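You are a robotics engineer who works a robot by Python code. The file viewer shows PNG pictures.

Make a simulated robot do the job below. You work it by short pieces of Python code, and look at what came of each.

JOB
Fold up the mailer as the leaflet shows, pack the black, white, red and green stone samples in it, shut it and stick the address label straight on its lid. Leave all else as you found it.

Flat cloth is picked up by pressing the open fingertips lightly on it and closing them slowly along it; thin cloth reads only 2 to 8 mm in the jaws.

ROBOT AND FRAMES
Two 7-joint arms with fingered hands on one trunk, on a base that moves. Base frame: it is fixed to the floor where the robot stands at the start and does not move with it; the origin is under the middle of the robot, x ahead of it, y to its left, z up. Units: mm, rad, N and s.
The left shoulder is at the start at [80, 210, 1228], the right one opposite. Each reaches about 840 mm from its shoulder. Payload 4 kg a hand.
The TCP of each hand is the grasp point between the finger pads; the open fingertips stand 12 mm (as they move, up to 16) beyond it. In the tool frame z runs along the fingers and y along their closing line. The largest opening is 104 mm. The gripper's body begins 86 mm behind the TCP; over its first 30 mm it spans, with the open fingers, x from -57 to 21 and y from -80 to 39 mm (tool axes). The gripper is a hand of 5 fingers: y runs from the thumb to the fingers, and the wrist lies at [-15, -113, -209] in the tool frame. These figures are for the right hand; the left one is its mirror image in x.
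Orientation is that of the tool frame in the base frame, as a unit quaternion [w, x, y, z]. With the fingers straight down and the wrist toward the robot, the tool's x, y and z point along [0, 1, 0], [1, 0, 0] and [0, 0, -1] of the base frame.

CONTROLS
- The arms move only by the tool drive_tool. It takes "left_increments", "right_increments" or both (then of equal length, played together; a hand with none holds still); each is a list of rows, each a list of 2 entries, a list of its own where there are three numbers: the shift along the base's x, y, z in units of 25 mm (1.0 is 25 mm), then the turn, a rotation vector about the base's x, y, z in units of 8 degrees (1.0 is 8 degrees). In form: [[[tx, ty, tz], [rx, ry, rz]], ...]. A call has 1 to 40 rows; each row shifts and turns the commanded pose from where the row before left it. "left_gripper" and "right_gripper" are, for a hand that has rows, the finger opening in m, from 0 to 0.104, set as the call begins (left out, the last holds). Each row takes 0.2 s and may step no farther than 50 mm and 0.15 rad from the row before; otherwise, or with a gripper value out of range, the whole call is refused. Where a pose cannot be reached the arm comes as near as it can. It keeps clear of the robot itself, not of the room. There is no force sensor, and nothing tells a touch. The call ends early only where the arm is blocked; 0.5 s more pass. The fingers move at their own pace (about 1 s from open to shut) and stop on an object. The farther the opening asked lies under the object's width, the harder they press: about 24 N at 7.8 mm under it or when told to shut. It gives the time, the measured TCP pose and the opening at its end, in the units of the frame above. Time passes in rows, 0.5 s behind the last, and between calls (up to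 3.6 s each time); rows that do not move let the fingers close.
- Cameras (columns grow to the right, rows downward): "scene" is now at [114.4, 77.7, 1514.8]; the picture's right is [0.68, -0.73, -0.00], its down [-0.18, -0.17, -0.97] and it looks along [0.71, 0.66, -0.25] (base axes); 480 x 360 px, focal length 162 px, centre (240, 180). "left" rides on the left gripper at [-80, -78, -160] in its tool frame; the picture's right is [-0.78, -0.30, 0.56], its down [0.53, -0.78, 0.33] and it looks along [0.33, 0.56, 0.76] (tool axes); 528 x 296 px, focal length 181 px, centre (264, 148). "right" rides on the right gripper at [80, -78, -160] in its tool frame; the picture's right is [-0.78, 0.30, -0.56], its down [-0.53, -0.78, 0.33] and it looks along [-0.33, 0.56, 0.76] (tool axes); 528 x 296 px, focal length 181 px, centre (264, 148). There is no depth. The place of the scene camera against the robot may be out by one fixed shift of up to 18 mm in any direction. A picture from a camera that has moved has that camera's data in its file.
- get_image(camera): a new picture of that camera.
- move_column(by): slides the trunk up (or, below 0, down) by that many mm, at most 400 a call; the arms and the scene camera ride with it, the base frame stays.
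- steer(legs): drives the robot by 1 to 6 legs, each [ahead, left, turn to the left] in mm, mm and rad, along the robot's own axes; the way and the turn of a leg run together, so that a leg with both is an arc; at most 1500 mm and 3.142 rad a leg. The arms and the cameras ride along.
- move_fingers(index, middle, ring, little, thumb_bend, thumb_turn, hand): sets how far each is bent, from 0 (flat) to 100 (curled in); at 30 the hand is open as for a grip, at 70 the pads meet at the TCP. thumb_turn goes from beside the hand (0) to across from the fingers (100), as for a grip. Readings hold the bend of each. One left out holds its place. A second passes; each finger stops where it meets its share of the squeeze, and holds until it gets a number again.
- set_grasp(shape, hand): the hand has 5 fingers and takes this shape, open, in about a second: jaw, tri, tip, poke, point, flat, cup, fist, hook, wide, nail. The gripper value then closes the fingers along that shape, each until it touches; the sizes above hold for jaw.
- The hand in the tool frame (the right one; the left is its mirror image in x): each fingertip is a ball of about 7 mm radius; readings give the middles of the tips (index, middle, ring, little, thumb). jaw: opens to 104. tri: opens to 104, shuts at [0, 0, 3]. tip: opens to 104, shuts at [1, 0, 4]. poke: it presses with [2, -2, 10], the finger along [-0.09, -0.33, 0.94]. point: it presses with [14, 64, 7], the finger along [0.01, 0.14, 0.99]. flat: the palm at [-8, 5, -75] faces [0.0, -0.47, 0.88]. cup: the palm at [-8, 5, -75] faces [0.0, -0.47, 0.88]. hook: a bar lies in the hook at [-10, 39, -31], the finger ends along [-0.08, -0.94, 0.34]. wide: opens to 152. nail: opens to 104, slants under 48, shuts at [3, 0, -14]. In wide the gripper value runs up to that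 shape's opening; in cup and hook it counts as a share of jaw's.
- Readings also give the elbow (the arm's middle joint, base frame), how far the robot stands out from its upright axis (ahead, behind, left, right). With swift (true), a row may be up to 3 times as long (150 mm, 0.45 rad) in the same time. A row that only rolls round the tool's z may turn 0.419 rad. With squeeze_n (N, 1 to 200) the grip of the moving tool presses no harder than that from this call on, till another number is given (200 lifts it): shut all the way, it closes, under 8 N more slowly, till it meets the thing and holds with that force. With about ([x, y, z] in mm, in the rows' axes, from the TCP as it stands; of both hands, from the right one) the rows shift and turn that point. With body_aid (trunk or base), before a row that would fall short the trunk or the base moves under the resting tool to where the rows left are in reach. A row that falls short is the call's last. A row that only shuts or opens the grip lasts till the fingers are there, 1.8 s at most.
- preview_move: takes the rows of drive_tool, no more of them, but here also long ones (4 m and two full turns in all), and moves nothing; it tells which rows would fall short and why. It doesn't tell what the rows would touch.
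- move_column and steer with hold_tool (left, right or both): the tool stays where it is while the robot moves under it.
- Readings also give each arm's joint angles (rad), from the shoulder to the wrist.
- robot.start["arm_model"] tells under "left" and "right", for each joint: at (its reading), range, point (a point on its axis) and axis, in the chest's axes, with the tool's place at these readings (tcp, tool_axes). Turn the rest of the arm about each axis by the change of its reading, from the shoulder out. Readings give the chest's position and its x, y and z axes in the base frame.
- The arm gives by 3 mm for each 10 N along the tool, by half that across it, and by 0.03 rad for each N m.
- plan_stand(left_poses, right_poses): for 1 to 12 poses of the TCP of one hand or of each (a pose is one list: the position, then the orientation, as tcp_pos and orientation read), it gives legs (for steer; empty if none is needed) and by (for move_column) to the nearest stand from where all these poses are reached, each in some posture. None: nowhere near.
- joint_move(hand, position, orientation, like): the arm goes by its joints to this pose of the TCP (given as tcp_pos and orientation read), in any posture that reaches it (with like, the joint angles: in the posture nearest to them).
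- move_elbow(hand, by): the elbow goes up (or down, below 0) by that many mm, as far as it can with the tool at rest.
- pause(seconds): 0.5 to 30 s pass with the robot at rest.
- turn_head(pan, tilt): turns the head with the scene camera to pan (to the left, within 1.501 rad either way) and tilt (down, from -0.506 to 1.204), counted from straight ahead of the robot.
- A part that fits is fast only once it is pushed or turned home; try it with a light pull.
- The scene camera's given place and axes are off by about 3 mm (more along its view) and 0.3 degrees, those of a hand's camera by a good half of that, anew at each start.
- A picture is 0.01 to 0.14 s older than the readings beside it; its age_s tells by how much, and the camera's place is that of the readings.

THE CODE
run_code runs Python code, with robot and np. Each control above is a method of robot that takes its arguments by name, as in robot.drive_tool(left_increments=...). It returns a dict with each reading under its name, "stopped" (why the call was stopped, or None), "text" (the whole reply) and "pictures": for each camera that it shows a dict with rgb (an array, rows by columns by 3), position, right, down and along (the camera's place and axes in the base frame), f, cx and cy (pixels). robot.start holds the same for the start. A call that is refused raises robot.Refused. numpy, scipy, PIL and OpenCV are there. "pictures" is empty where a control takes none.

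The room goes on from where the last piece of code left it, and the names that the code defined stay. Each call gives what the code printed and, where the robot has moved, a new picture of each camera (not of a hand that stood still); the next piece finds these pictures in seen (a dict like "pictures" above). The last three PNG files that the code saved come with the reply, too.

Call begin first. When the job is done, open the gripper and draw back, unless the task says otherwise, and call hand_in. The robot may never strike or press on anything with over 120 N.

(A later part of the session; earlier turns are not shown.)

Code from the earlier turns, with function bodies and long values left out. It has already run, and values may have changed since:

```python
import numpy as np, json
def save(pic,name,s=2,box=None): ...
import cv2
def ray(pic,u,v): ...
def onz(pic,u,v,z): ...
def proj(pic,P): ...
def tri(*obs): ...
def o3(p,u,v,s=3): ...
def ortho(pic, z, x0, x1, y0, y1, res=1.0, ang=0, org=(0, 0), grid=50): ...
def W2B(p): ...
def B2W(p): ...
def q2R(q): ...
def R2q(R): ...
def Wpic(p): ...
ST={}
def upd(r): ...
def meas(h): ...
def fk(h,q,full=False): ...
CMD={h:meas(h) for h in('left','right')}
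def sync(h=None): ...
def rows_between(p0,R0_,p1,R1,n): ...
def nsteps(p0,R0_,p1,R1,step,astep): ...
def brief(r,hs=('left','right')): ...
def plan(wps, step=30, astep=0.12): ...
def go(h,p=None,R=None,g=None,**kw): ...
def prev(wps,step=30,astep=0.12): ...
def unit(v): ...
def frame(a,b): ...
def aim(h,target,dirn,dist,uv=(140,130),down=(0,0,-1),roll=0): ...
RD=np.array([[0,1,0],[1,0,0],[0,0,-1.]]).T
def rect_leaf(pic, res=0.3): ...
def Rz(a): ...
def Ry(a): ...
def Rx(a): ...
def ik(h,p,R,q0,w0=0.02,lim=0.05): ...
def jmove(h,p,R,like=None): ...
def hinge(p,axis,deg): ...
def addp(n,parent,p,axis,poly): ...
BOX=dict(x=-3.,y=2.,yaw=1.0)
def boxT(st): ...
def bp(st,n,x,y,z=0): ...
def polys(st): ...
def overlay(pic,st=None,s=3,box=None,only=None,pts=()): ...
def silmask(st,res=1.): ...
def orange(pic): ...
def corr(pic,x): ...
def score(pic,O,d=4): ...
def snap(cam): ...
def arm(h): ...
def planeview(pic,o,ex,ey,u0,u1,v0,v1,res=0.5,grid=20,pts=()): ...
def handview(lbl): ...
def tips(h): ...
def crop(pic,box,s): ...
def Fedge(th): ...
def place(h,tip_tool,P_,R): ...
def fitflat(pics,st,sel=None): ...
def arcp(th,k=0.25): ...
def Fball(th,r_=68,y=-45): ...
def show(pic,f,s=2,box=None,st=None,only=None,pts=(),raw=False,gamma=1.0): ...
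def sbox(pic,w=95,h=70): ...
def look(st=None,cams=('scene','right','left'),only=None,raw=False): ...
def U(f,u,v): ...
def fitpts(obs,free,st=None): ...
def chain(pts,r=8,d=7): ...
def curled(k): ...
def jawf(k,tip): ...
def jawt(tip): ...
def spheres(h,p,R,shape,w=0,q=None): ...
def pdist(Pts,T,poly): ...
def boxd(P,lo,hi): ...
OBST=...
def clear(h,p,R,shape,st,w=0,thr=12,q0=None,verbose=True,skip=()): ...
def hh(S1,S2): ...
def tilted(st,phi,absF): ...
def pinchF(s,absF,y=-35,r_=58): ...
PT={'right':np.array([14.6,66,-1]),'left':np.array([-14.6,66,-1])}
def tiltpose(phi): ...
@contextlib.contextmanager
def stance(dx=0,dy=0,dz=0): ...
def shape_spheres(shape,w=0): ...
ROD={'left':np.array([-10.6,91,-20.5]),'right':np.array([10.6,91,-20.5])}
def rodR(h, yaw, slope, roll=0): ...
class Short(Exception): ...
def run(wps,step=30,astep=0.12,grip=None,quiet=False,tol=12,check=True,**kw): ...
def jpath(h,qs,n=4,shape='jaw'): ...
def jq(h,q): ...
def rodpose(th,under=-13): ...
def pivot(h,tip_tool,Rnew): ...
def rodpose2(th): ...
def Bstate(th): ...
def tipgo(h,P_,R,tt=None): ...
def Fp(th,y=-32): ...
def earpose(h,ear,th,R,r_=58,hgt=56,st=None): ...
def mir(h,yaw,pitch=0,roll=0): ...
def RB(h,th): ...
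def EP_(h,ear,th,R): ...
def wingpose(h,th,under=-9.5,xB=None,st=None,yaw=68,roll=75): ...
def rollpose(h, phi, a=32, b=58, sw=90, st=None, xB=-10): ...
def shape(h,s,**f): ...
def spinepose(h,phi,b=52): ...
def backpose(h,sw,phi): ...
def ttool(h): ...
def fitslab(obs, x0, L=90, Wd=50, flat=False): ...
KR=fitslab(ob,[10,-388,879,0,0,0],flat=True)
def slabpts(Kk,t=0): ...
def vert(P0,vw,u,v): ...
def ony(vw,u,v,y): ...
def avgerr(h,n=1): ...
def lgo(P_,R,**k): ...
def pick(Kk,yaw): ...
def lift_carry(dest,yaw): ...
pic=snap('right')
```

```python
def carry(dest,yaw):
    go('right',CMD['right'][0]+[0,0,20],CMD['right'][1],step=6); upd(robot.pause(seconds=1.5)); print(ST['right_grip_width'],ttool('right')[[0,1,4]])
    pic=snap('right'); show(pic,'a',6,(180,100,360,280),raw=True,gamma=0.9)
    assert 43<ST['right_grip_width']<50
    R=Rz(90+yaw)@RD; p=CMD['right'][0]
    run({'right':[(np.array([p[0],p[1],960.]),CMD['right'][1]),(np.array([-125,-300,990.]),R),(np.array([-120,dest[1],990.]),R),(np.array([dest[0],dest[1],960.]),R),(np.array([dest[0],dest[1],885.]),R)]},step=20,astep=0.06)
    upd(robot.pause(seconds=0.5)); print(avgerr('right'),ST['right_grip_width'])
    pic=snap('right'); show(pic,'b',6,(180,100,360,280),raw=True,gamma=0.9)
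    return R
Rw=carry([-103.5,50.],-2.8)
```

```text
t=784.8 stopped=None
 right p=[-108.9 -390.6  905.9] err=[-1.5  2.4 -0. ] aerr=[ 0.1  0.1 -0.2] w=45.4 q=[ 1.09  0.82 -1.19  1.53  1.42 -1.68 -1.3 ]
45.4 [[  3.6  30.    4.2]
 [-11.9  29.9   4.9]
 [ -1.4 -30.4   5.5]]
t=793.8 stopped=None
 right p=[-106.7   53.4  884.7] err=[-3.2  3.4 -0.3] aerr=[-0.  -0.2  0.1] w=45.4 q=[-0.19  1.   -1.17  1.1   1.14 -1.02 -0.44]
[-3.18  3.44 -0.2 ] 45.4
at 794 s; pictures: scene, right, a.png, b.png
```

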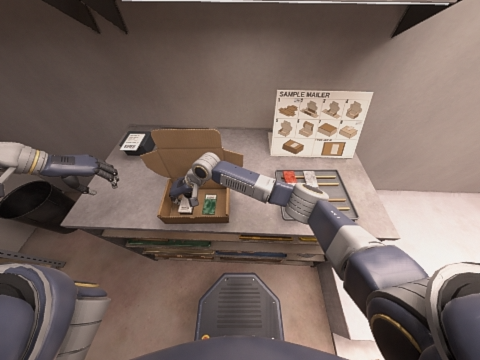

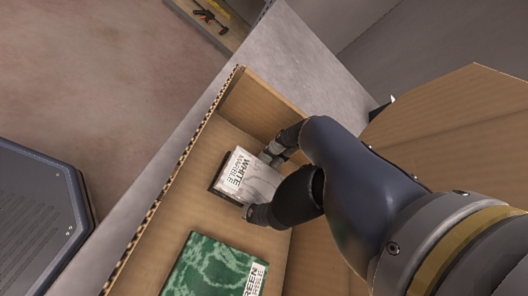

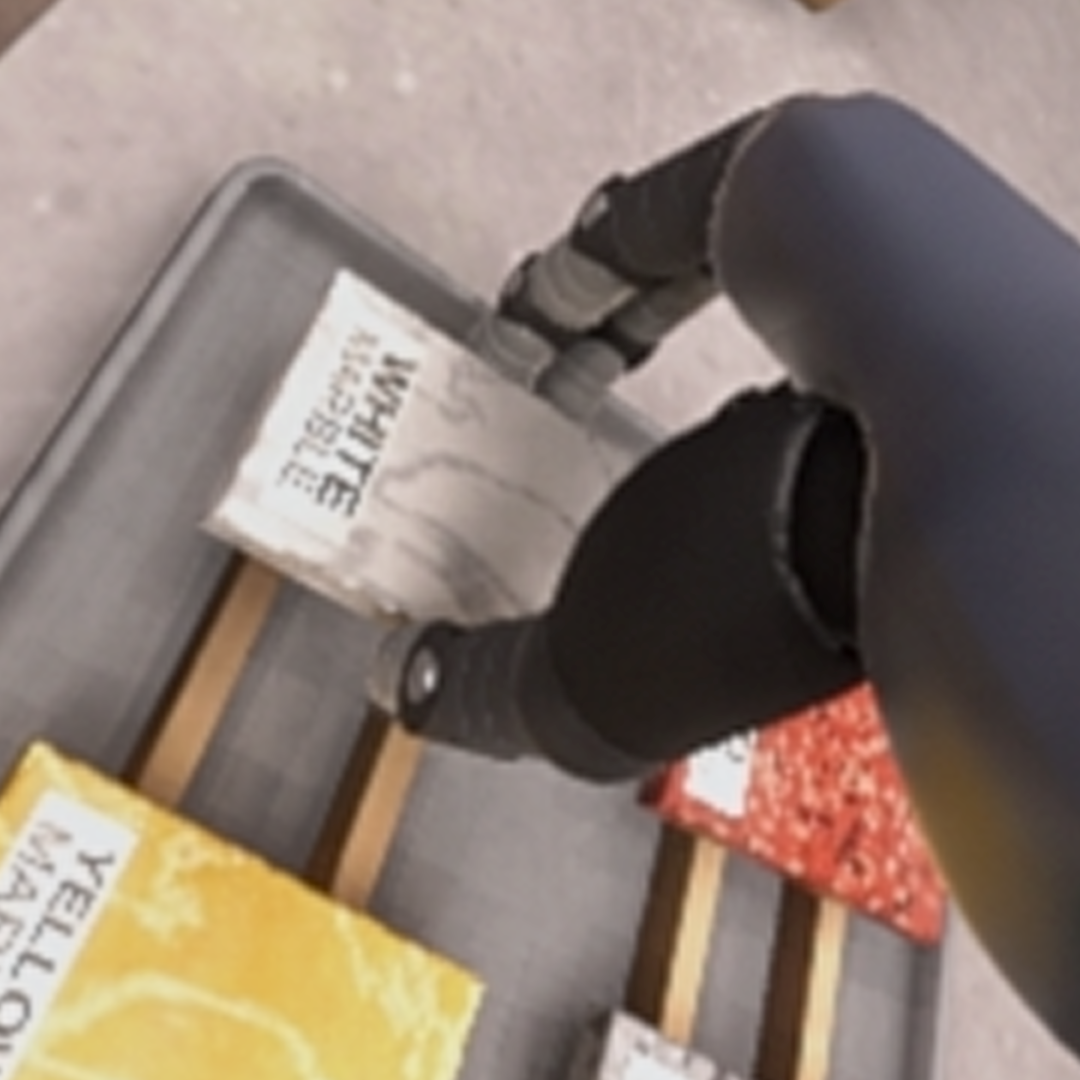

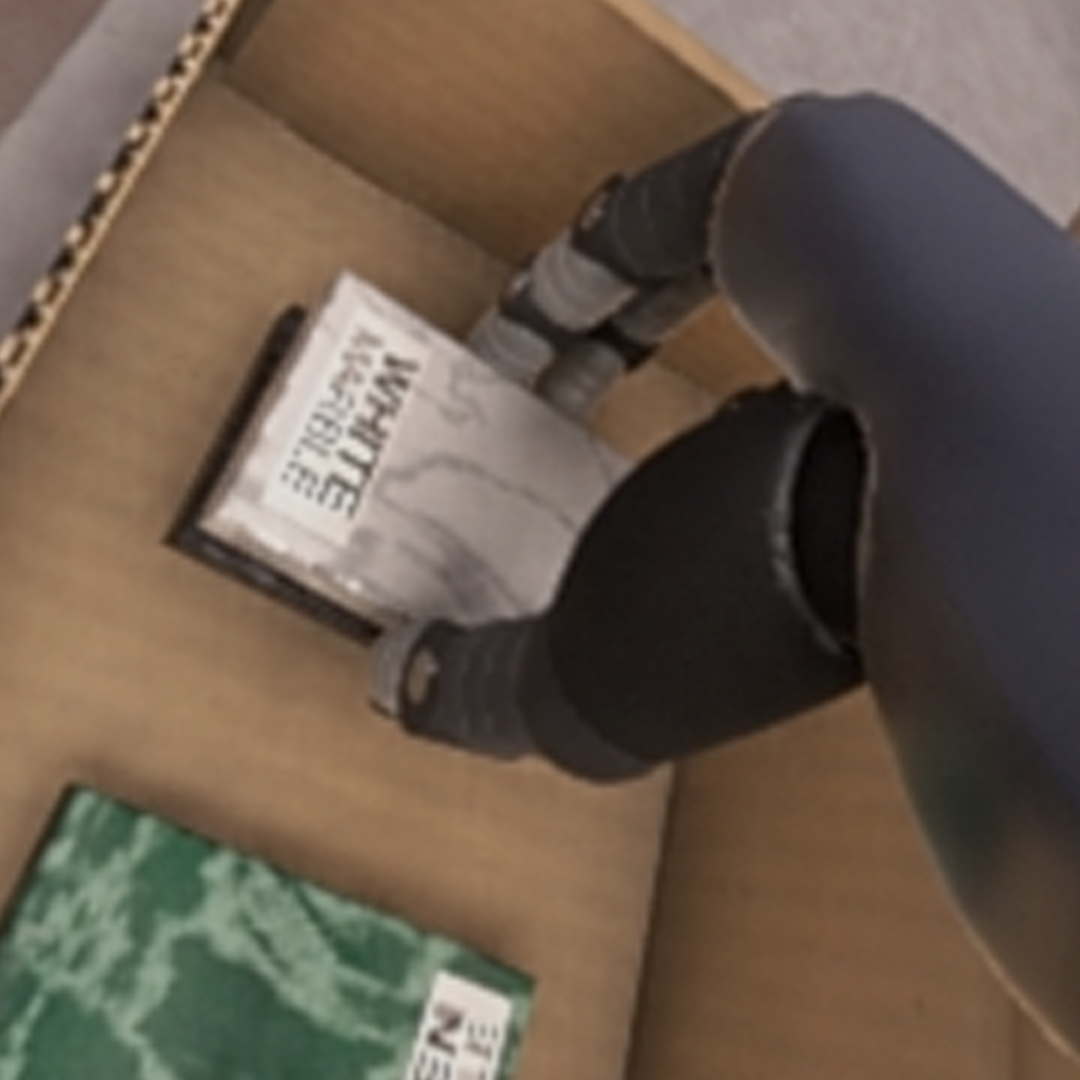

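```python
def setdown(dest,R):
    go('right',np.array([dest[0],dest[1],875.]),R,step=4,quiet=True)
    go('right',np.array([dest[0],dest[1],870.]),R,step=1.5); upd(robot.pause(seconds=0.5)); print(avgerr('right'))
    if avgerr('right')[2]<1.0: go('right',np.array([dest[0],dest[1],868.]),R,step=1.5); upd(robot.pause(seconds=0.5)); print(avgerr('right'))
    for b in (51,47):
        upd(robot.move_fingers(hand='right',index=b,middle=b,thumb_bend=b+1)); print(ST['right_bend'],ST['right_grip_width'])
    upd(robot.pause(seconds=0.5))
    go('right',np.array([dest[0],dest[1],900.]),R,step=8,quiet=True); go('right',np.array([dest[0]-10,dest[1],990.]),R,step=20)
    pic=snap('right'); show(pic,'b',5,(150,120,330,290),raw=True)
setdown([-103.5,49.],Rw)
go('right',np.array([-120,-300,990.]),Rz(90)@RD,g=62)
pick(KR,0.9)
```

```text
t=796.2 stopped=None
 right p=[-107.3   52.8  873.9] err=[-3.8  3.8  3.9] aerr=[-0.  -0.2  0.1] w=45.4 q=[-0.19  0.98 -1.17  1.08  1.14 -1.   -0.46]
[-3.751  3.87   4.   ]
[52.0, 51.0, 100.0, 100.0, 37.0, 100.0] 56.4
[47.0, 47.0, 100.0, 100.0, 48.0, 100.0] 58.2
t=802.3 stopped=None
 right p=[-116.4   52.7  992.3] err=[-2.9  3.7  2.3] aerr=[-0.1 -0.2  0.1] w=58.2 q=[-0.17  1.17 -1.11  1.25  1.19 -1.21 -0.28]
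t=805.6 stopped=None
 right p=[-121.9 -296.3  989.7] err=[-1.9  3.7 -0.3] aerr=[-0.1 -0.2 -0.1] w=60.8 q=[ 0.88  0.93 -1.11  1.77  1.48 -1.66 -0.85]
t=807.3 stopped=None
 right p=[   7.8 -386.2  981.5] err=[-2.1  2.7  2. ] aerr=[ 0.2 -0.  -0.3] w=60.8 q=[ 0.7   1.16 -0.99  1.06  1.55 -1.68 -1.32]
[-2.184  3.358 -1.7  ]
t=810.8 stopped=None
 right p=[   8.5 -389.5  880.8] err=[-3.5  2.8  0.4] aerr=[0. 0. 0.] w=60.8 q=[ 0.69  1.01 -1.05  0.93  1.47 -1.55 -1.51]
[-3.512  2.645  0.45 ] [[  -0.51  -351.687  877.8  ]
 [  16.99  -351.508  877.7  ]
 [   9.009 -428.045  878.5  ]]
at 811 s; pictures: scene, right, b.png, a.png
```

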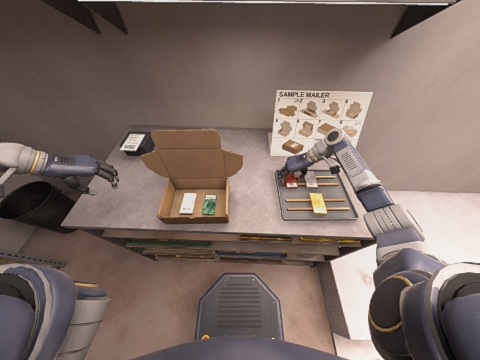

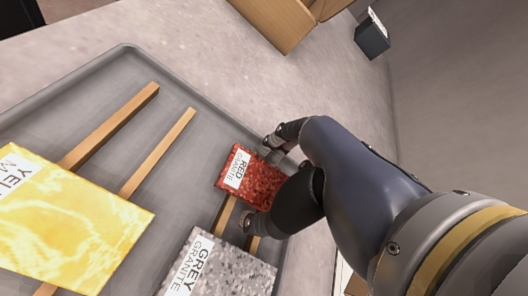

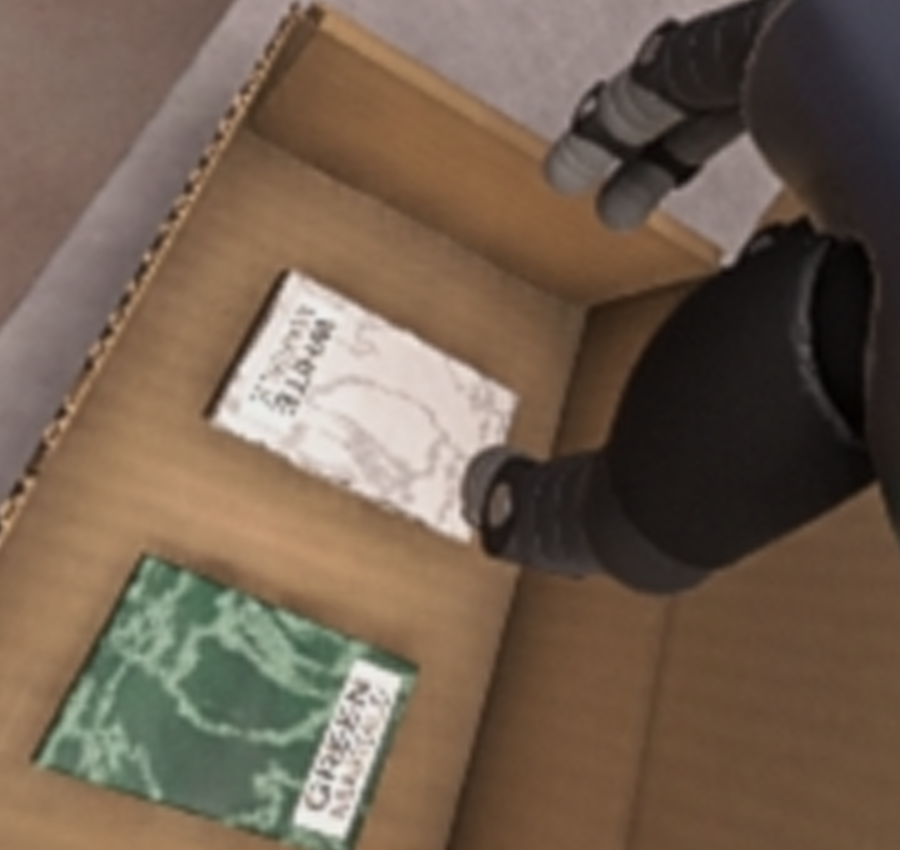

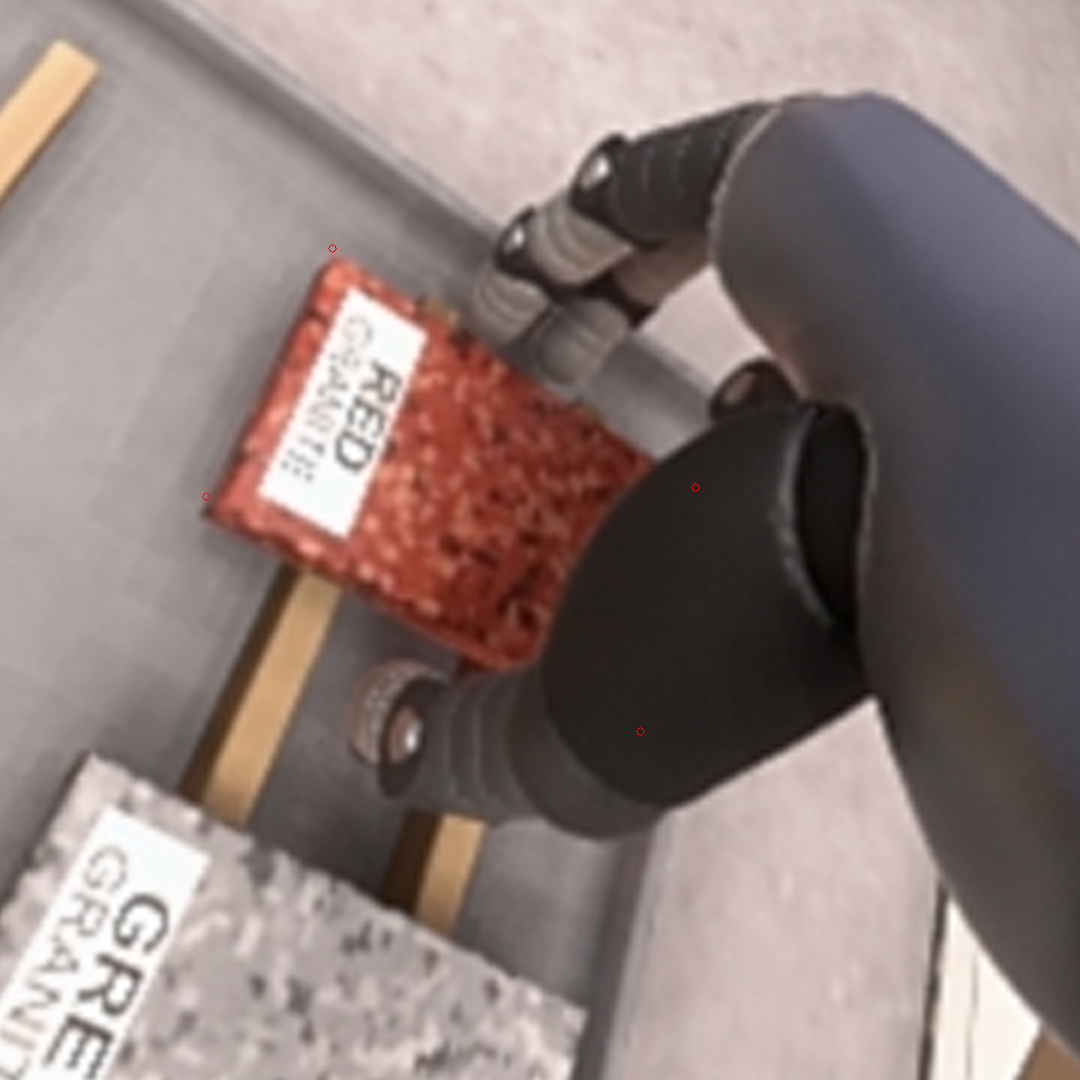

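```python
go('right',CMD['right'][0]+[1,0,-3],CMD['right'][1],step=3); upd(robot.pause(seconds=0.5)); print(avgerr('right'),tips('right')[[0,1,4]])
upd(robot.move_fingers(hand='right',index=60,middle=60,thumb_bend=62)); upd(robot.pause(seconds=1.5)); print(ST['right_bend'],ST['right_grip_width'],tips('right')[[0,1,4]])
Rr_=carry([-102.5,-39.],-2.9)
```

```text
t=812.2 stopped=None
 right p=[  11.  -390.2  877. ] err=[-2.   2.1 -0.4] aerr=[0. 0. 0.] w=61.3 q=[ 0.68  1.01 -1.04  0.91  1.47 -1.54 -1.52]
[-2.005  1.959 -0.45 ] [[   1.998 -352.373  873.9  ]
 [  19.497 -352.194  873.8  ]
 [  11.517 -428.731  874.6  ]]
[48.0, 48.0, 95.0, 96.0, 63.0, 100.0] 45.5 [[   2.108 -357.901  872.711]
 [  21.307 -357.596  872.144]
 [   7.63  -415.719  873.35 ]]
t=816.7 stopped=None
 right p=[  10.7 -389.7  896.8] err=[-2.4  2.6 -0.6] aerr=[-0.  -0.1  0. ] w=45.5 q=[ 0.7   1.05 -1.06  0.95  1.5  -1.56 -1.48]
45.5 [[  6.8  34.8   4.8]
 [-11.7  35.    6.6]
 [  2.6 -24.1   4.6]]
t=825.3 stopped=None
 right p=[-104.4  -35.8  884.5] err=[-1.9  3.2 -0.5] aerr=[ 0.2 -0.   0.1] w=45.5 q=[ 0.12  0.89 -1.22  1.36  1.13 -1.12 -0.52]
[-1.756  3.136 -0.7  ] 45.5
at 826 s; pictures: scene, right, a.png, b.png
```

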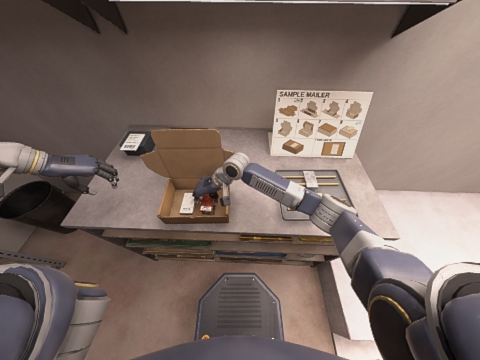

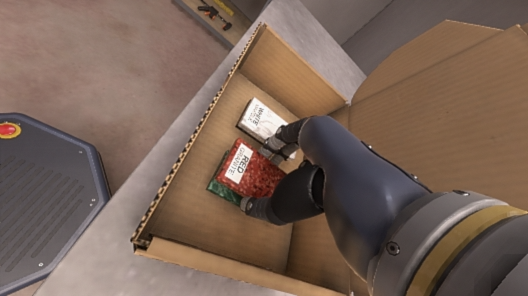

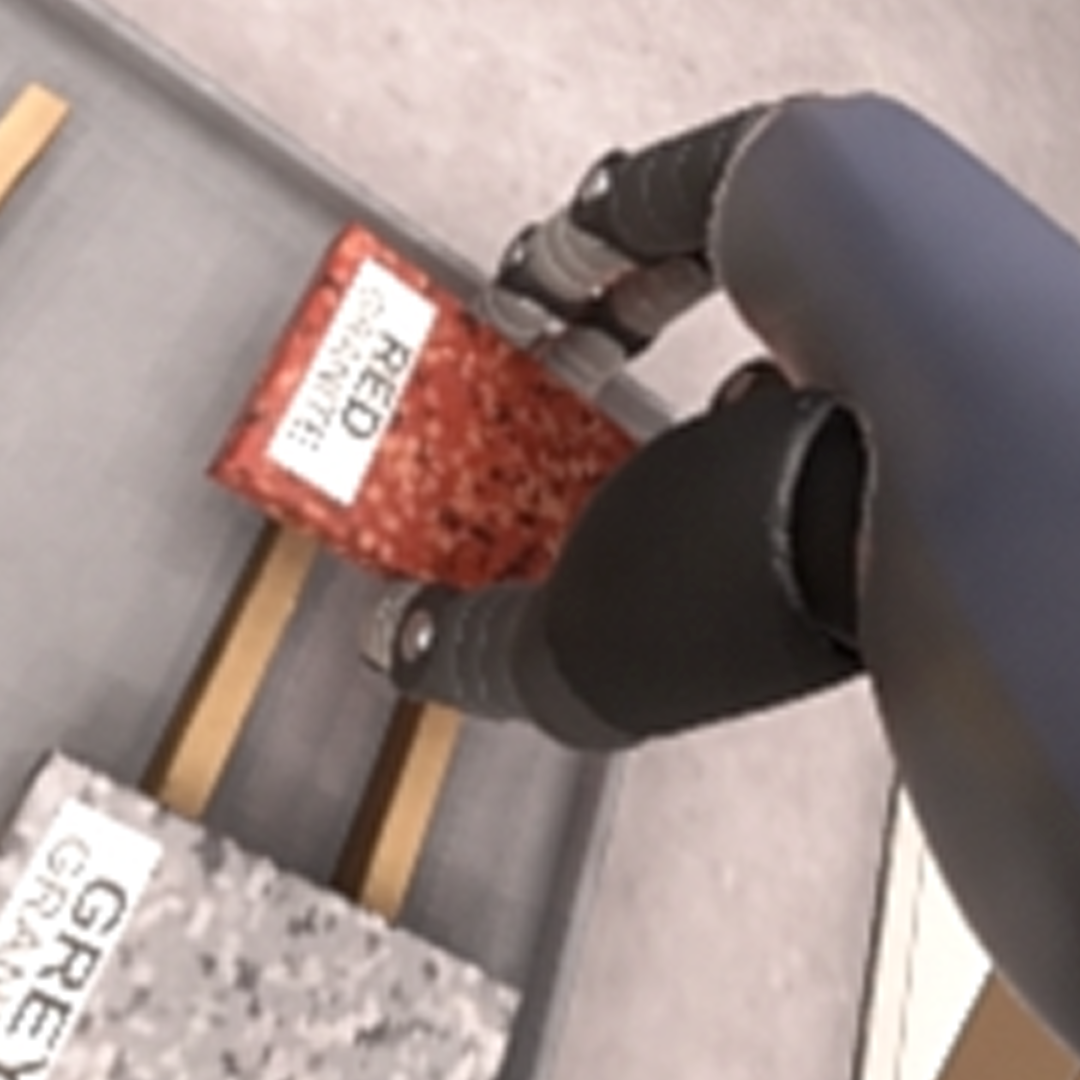

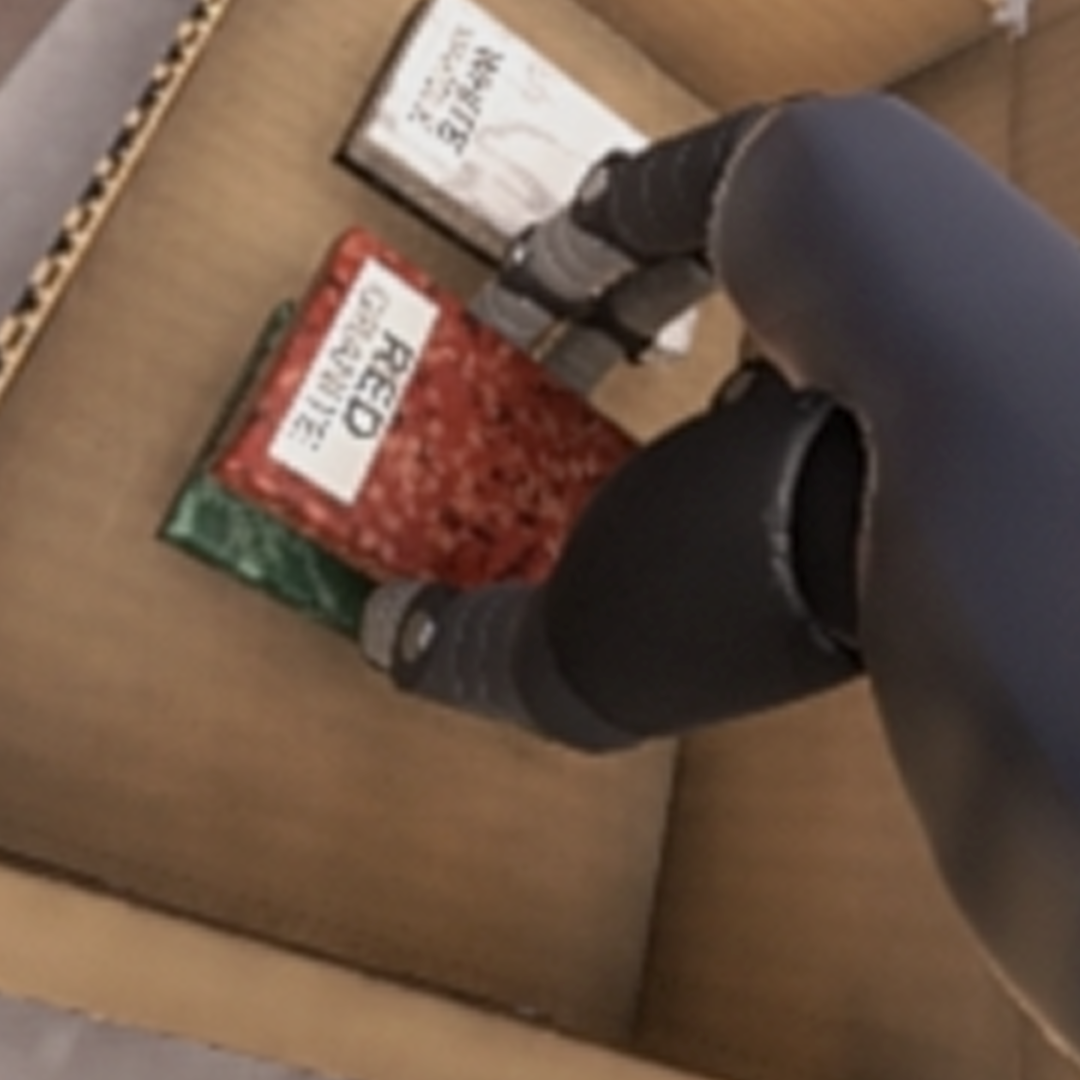

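```python
dest=[-102.5,-45.]; R=Rr_
go('right',np.array([dest[0],dest[1],875.]),R,step=4,quiet=True)
go('right',np.array([dest[0],dest[1],869.]),R,step=1.5); upd(robot.pause(seconds=0.5)); print(avgerr('right'))
for b,t in ((47,56),(44,52)):
    upd(robot.move_fingers(hand='right',index=b,middle=b,thumb_bend=t)); print(ST['right_bend'],ST['right_grip_width'])
upd(robot.pause(seconds=0.5))
go('right',np.array([dest[0],dest[1],900.]),R,step=8,quiet=True); go('right',np.array([dest[0]-10,dest[1],990.]),R,step=20)
pic=snap('right'); show(pic,'b',5,(150,120,330,290),raw=True)
go('right',np.array([-160,-330,1020.]),Rz(80)@RD)
s=snap('scene'); show(s,'a',5,(130,110,370,240),BOX)
```

```text
t=827.9 stopped=None
 right p=[-106.   -42.1  872.6] err=[-3.5  2.9  3.6] aerr=[ 0.3 -0.2  0. ] w=45.5 q=[ 0.15  0.86 -1.23  1.35  1.12 -1.1  -0.55]
[-3.471  2.866  3.6  ]
[47.0, 47.0, 95.0, 96.0, 55.0, 100.0] 55.4
[44.0, 44.0, 95.0, 96.0, 49.0, 100.0] 56.4
t=834.1 stopped=None
 right p=[-115.7  -40.9  988.9] err=[-3.2  4.1 -1.1] aerr=[ 0.2 -0.   0.1] w=56.4 q=[ 0.12  1.07 -1.13  1.52  1.22 -1.31 -0.34]
t=836.7 stopped=None
 right p=[-162.3 -327.4 1020. ] err=[-2.3  2.6  0. ] aerr=[ 0.1 -0.  -0.3] w=56.4 q=[ 1.07  0.89 -1.06  1.98  1.49 -1.73 -0.66]
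at 837 s; pictures: scene, right, b.png, a.png
```

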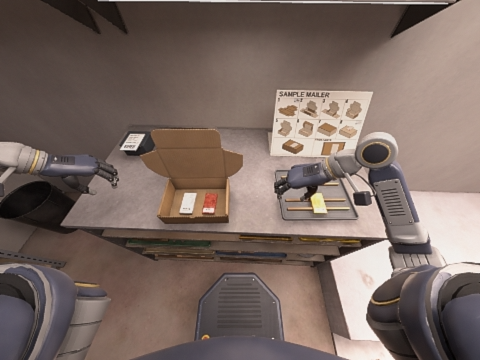

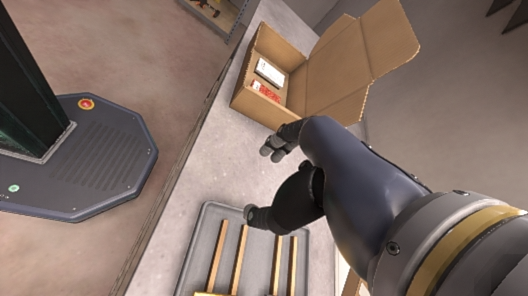

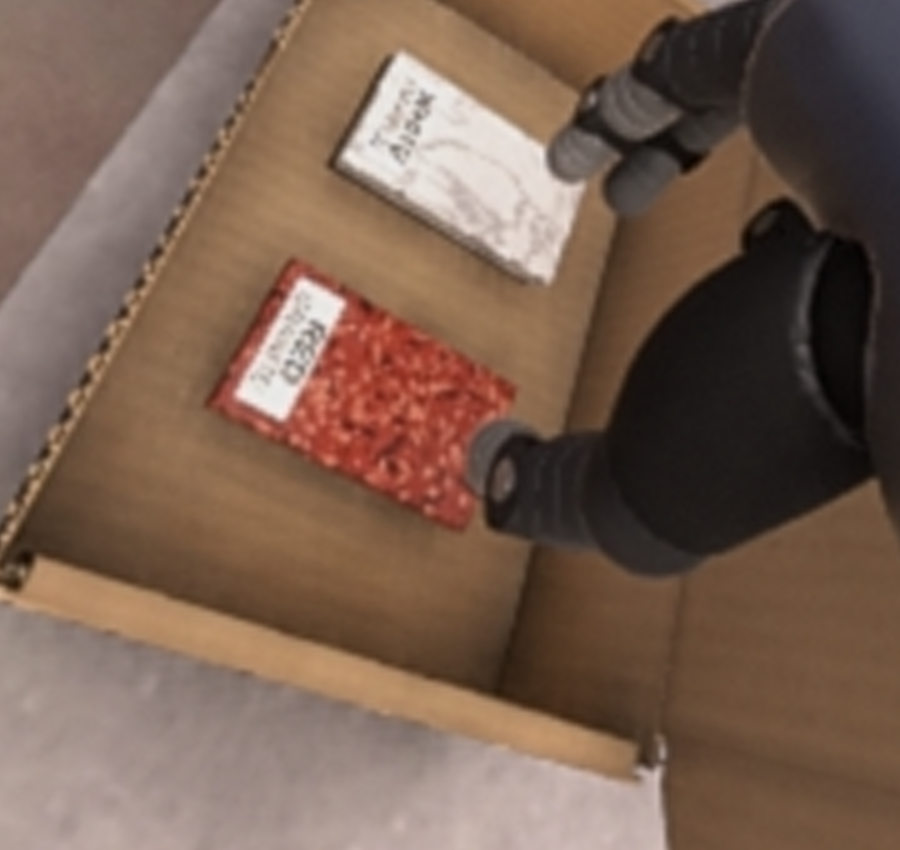

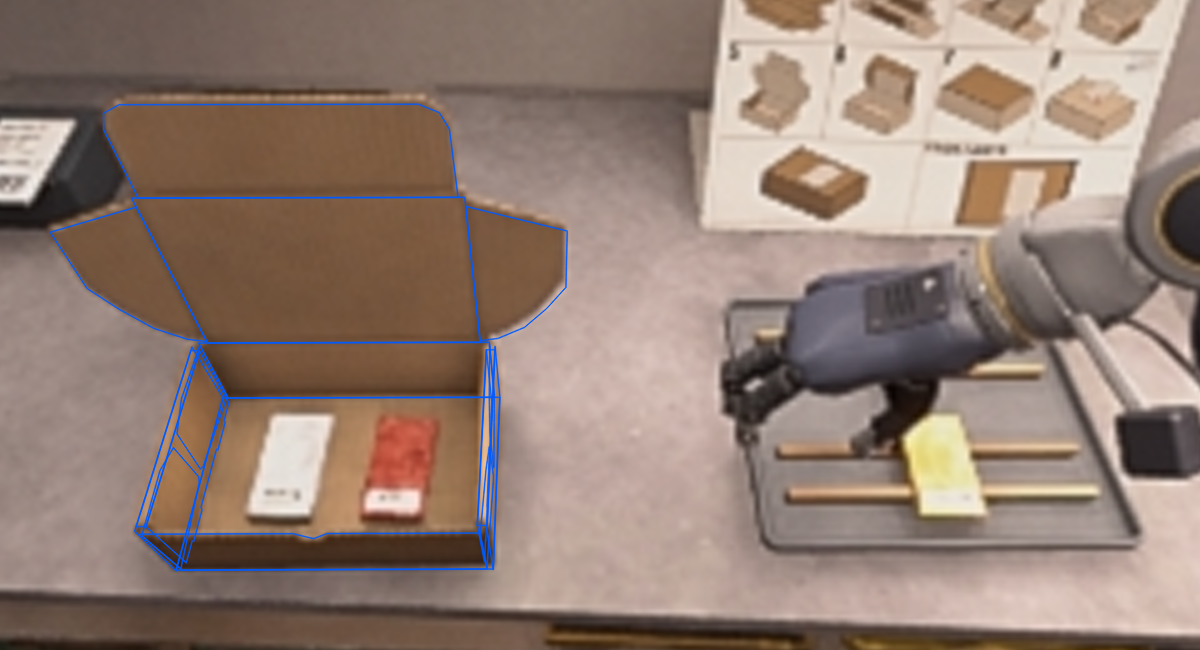

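```python
s=snap('scene')
for d in [(1,-0.2,-0.5),(1,-0.4,-0.6),(1,0,-0.6)]:
  for roll in (-0.4,0,0.4):
    p,R=aim('right',[225,-590,935],d,235,uv=(150,140),roll=roll)
    q,e1,e2=ik('right',p,R,ST['right_joint angles']); 
    print(d,roll,np.round(p),np.round(R[:,2],2),np.round(q,2),round(e1),round(e2))
print(OBST)
```

```text
(1, -0.2, -0.5) -0.4 [ 140. -683.  967.] [ 0.64 -0.22 -0.74] [ 0.72  0.63 -0.27  1.09  0.42 -0.33 -0.19] 0 0
(1, -0.2, -0.5) 0 [ 124. -671.  930.] [ 0.67 -0.07 -0.74] [ 0.57  0.54 -0.05  1.12  0.13 -0.37  0.33] 0 0
(1, -0.2, -0.5) 0.4 [ 113. -645.  898.] [ 0.72  0.06 -0.69] [ 0.57  0.48 -0.14  1.16 -0.15 -0.46  1.02] 0 0
(1, -0.4, -0.6) -0.4 [ 126. -667.  971.] [ 0.55 -0.32 -0.77] [ 0.7   0.59 -0.4   1.23 -0.31 -0.52  0.6 ] 0 0
(1, -0.4, -0.6) 0 [ 110. -652.  934.] [ 0.61 -0.18 -0.78] [ 0.79  0.55 -0.59  1.25 -0.46 -0.65  1.22] 0 0
(1, -0.4, -0.6) 0.4 [ 103. -623.  903.] [ 0.68 -0.06 -0.73] [ 0.81  0.53 -0.74  1.25 -0.48 -0.8   1.71] 0 0
(1, 0, -0.6) -0.4 [ 163. -698.  973.] [ 0.61 -0.09 -0.79] [ 0.94  0.91 -0.74  0.85  1.15 -0.36 -0.56] 0 0
(1, 0, -0.6) 0 [ 141. -690.  937.] [ 0.6   0.06 -0.8 ] [ 0.88  0.76 -0.54  0.94  0.72 -0.43  0.02] 0 0
(1, 0, -0.6) 0.4 [ 123. -666.  906.] [ 0.63  0.2  -0.75] [ 0.81  0.65 -0.41  1.03  0.42 -0.54  0.57] 0 0
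{'tray': ([-190, -630, 840], [72, -333, 880]), 'holder': ([165, 295, 840], [310, 440, 935]), 'leaflet': ([170, -760, 840], [380, -300, 1130]), 'shelf': ([150, -700, 1330], [500, 900, 1800])}
at 837 s; pictures: none, as the robot has not moved
```

```python
p,R=aim('right',[225,-590,935],(1,-0.4,-0.6),275,uv=(150,140),roll=-0.4)
clear('right',p,R,'tri',BOX,w=56,thr=60)
run({'right':[(np.array([-60,-520,1030.]),Rz(30)@RD),(p,R)]})
LF=snap('right'); show(LF,'a',4,(0,0,330,296),raw=True)
go('right',np.array([-160,-420,1040.]),Rz(60)@RD)
```

```text
right [  94. -654.  990.] q [ 0.81  0.52 -0.51  1.43 -0.25 -0.62  0.56]  leaflet 42@[6, 35, 4]
t=841.1 stopped=None
 right p=[  90.7 -651.6  989.2] err=[-3.2  2.3 -1.1] aerr=[ 0.  -0.  -0.1] w=56.4 q=[ 0.9   0.53 -0.63  1.45 -0.26 -0.63  0.63]
t=844.6 stopped=None
 right p=[-163.8 -417.5 1038.4] err=[-3.8  2.5 -1.6] aerr=[-0.  -0.1 -0. ] w=56.4 q=[ 1.38  0.98 -1.06  2.    1.56 -1.7  -0.57]
at 845 s; pictures: scene, right, a.png
```

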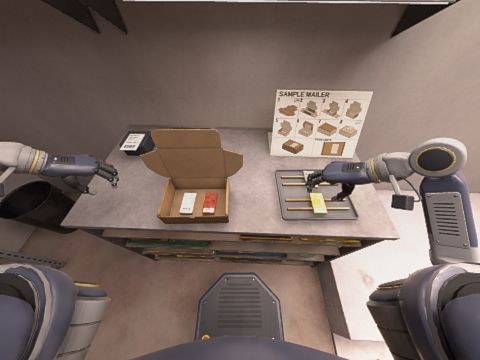

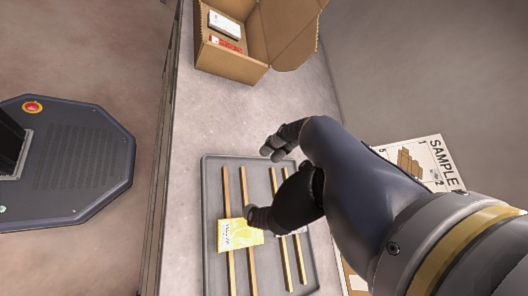

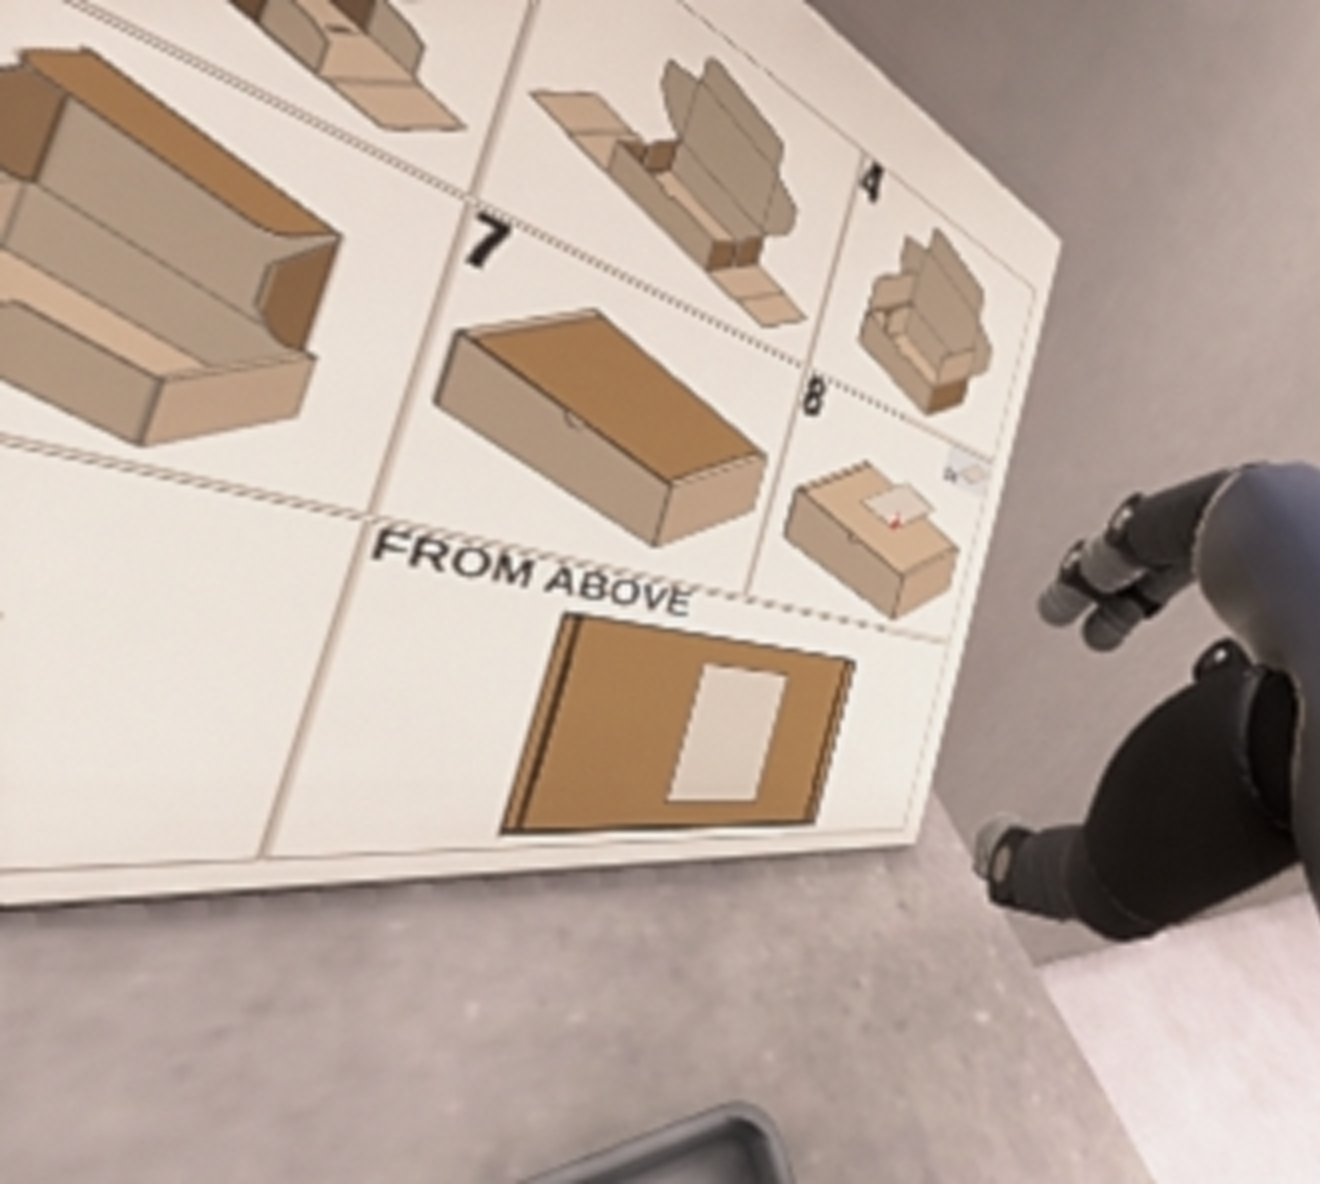

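```python
Hm=cv2.getPerspectiveTransform(np.float32([(565,614),(855,660),(815,823),(500,833)]),np.float32([(-126,81),(126,81),(126,-81),(-126,-81)]))
print(np.round(cv2.perspectiveTransform(np.float32([[(705,662),(788,674),(757,800),(667,801)]]),Hm)[0]))
r=robot.steer(legs=[[-15,165,0]]); upd(r); sync(); print(r['stopped'],B2W(np.array(ST['chest position'])),meas('left')[0],meas('right')[0])
shape('right','point'); shape('left','point',index=0); upd(robot.pause(seconds=1.5))
ROD['left']=ttool('left')[0]; PT['right']=ttool('right')[0]; print(ROD,PT)
P=look(BOX)
```

```text
[[-17.  59.]
 [ 60.  59.]
 [ 61. -58.]
 [-17. -59.]]
None [-547.279    7.25  1236.   ] [-156.357  429.367 1040.2  ] [-178.527 -249.021 1040.2  ]
{'left': array([-11.4,  96.3, -23.4]), 'right': array([ 11.8,  94.9, -25.6])} {'right': array([14. , 63.3, -0.2]), 'left': array([-13.8,  59.5,   2.8])}
at 856 s; pictures: scene, right, left, a.png, b.png, c.png
```

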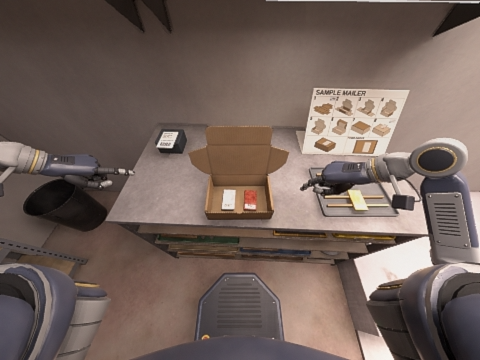

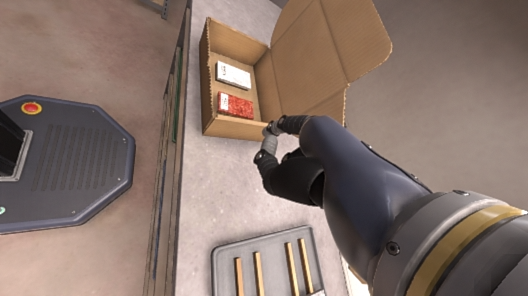

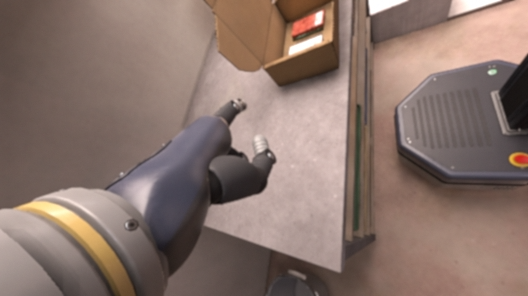

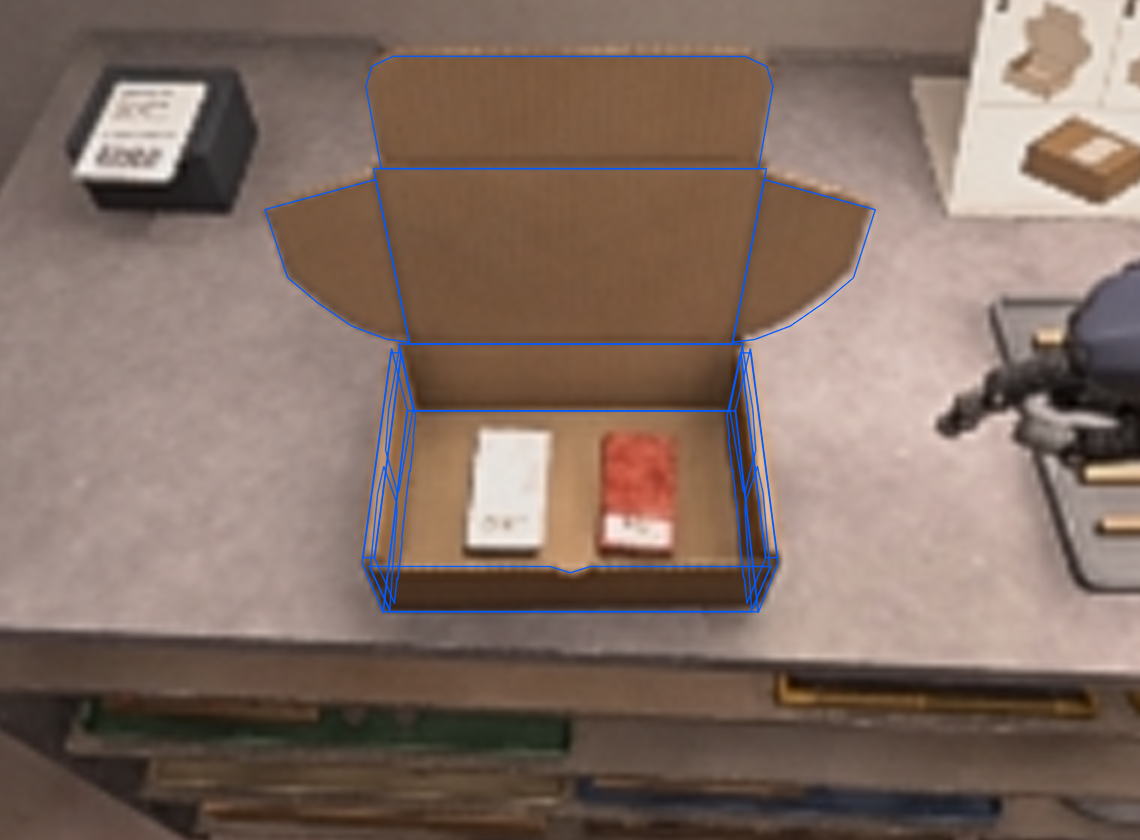

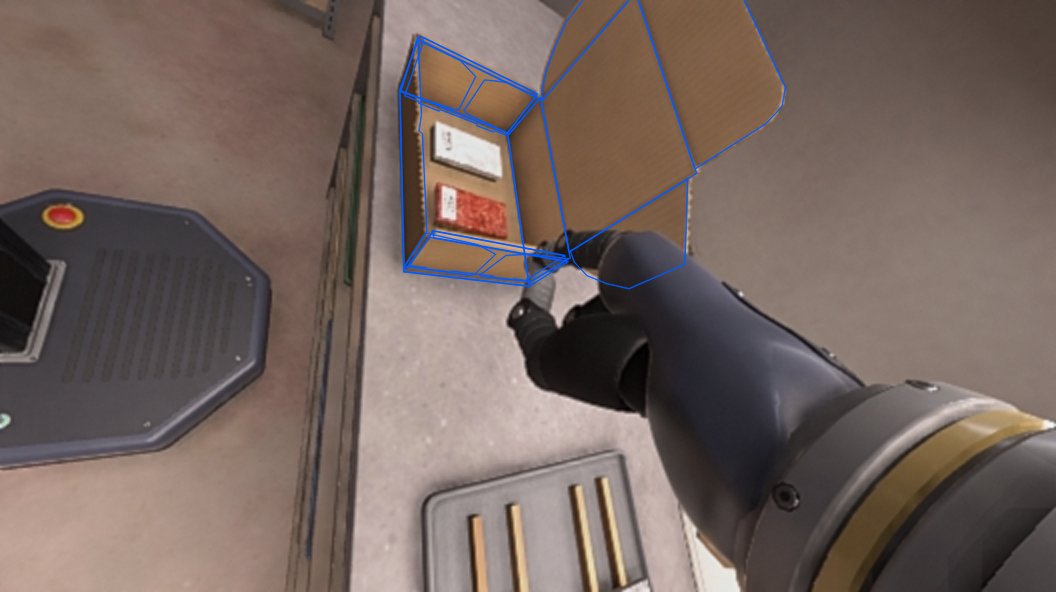

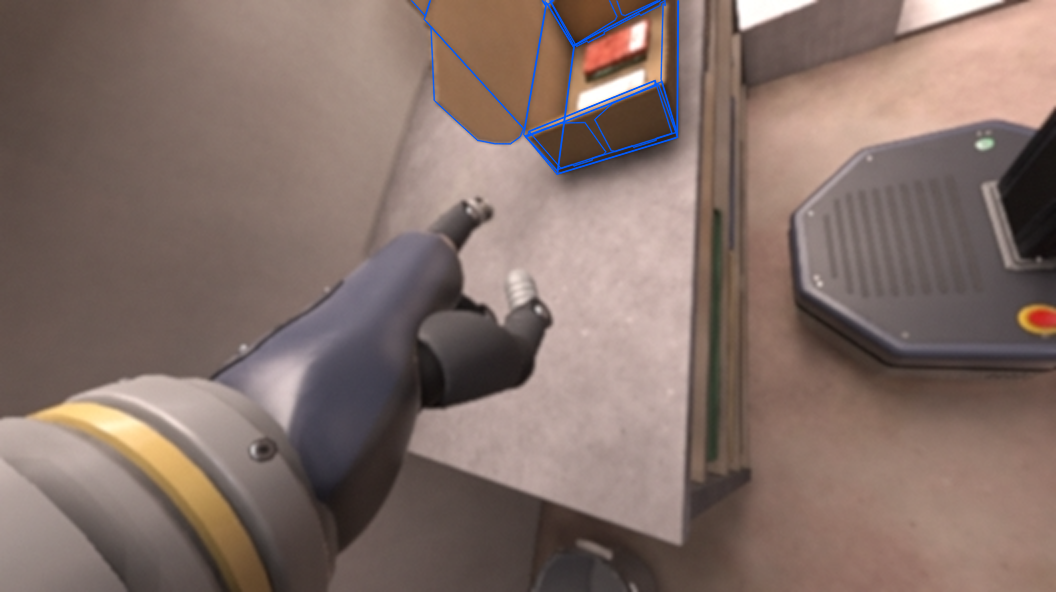

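```python
def dustpose(h,a,under=-9.5,st=None,yaw0=95):
    n='dL' if h=='left' else 'dR'; sg=1 if h=='left' else -1
    s=dict(st or BOX); s[n]=a
    lx=np.interp(a,[0,70,110],[214,218,232]); d=np.interp(a,[0,70,110],[52,54,58])
    R=rodR(h,s['yaw']-sg*np.interp(a,[0,60,140],[yaw0,82,48]),25,-sg*np.interp(a,[0,90],[45,20]))
    return tipgo(h,bp(s,n,lx,sg*(112+d),under),R,ROD[h]),s
Rh=mir('right',-90); ph=place('right',PT['right'],bp(BOX,'base',-30,2,7),Rh); SR,q=clear('right',ph,Rh,'point',BOX,thr=15)
q=None
for a,un in [(0,-25),(0,-9.5),(30,-9.5),(60,-9.5),(90,-9.5),(115,-9.5),(140,-9.5)]:
    (p,R),s=dustpose('left',a,un); S,q=clear('left',p,R,'rod',s,q0=q,thr=15); print('    ',a,hh(S,SR))
```

```text
right [-120.  -55.  858.] q [ 0.74  0.77 -1.37  1.53  1.28 -1.29 -0.96]  base 1@[15, 66, -1] | table 3@[15, 66, -1]
left [-40. 247. 941.] q [ 0.63  1.12 -0.97  0.48  1.85 -1.83 -1.08]  dL 12@[-11, 91, -20]
     0 196
left [-55. 247. 941.] q [ 0.7   1.07 -0.98  0.62  1.84 -1.83 -1.03]  dL -4@[-11, 91, -20]
     0 191
left [-80. 242. 938.] q [ 0.9   0.93 -0.98  0.96  1.79 -1.74 -0.98]  dL -1@[-11, 91, -20]
     30 184
left [-101.  225.  936.] q [ 1.05  0.79 -1.    1.24  1.71 -1.65 -0.95]  dL 1@[-11, 91, -20]
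     60 167
left [-119.  195.  941.] q [ 1.23  0.57 -1.04  1.59  1.52 -1.53 -0.84]  dL 3@[-11, 91, -20]
     90 144
left [-130.  160.  948.] q [ 1.34  0.35 -1.1   1.84  1.29 -1.47 -0.66]  dL 3@[-11, 91, -20]
     115 122
left [-128.  126.  948.] q [ 1.38  0.09 -1.13  1.99  0.98 -1.43 -0.56]  dL 3@[-11, 91, -20]
     140 102
at 856 s; pictures: none, as the robot has not moved
```

```python
go('right',ph+[-10,0,140],Rh)
go('right',ph+[0,0,14],Rh,step=20); upd(robot.pause(seconds=0.4)); print(tips('right')[0])
go('right',ph+[0,0,-6],Rh,step=4); print(tips('right')[0])
(p,R),s=dustpose('left',0,-30)
go('left',p+[0,90,20],R); upd(robot.pause(seconds=0.5)); sync('left'); ROD['left']=ttool('left')[0]; print(ROD['left'])
(p,R),s=dustpose('left',0,-30); go('left',p,R,step=15)
run({'left':[dustpose('left',a)[0] for a in (0,15,30,45)]},step=6,astep=0.06)
P=look(dict(BOX,dL=45))
```

```text
t=857.4 stopped=None
 right p=[-129.8  -56.7  996. ] err=[ 0.2 -1.4 -1.8] aerr=[-0.  -0.1  0.2] w=0.0 q=[ 0.7   1.03 -1.18  1.75  1.48 -1.49 -0.67]
t=859.3 stopped=None
 right p=[-120.2  -56.9  869.6] err=[-0.2 -1.6 -2.2] aerr=[0.  0.1 0.1] w=0.0 q=[ 0.77  0.8  -1.39  1.57  1.31 -1.3  -0.94]
Traceback (most recent call last):
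  File "code167", line 2, in <module>
    go('right',ph+[0,0,14],Rh,step=20); upd(robot.pause(seconds=0.4)); print(tips('right')[0])
                                            ~~~~~~~~~~~^^^^^^^^^^^^^
Refused: 0.4 is not a number from 0.5 to 30
at 859 s; pictures: scene, right
```

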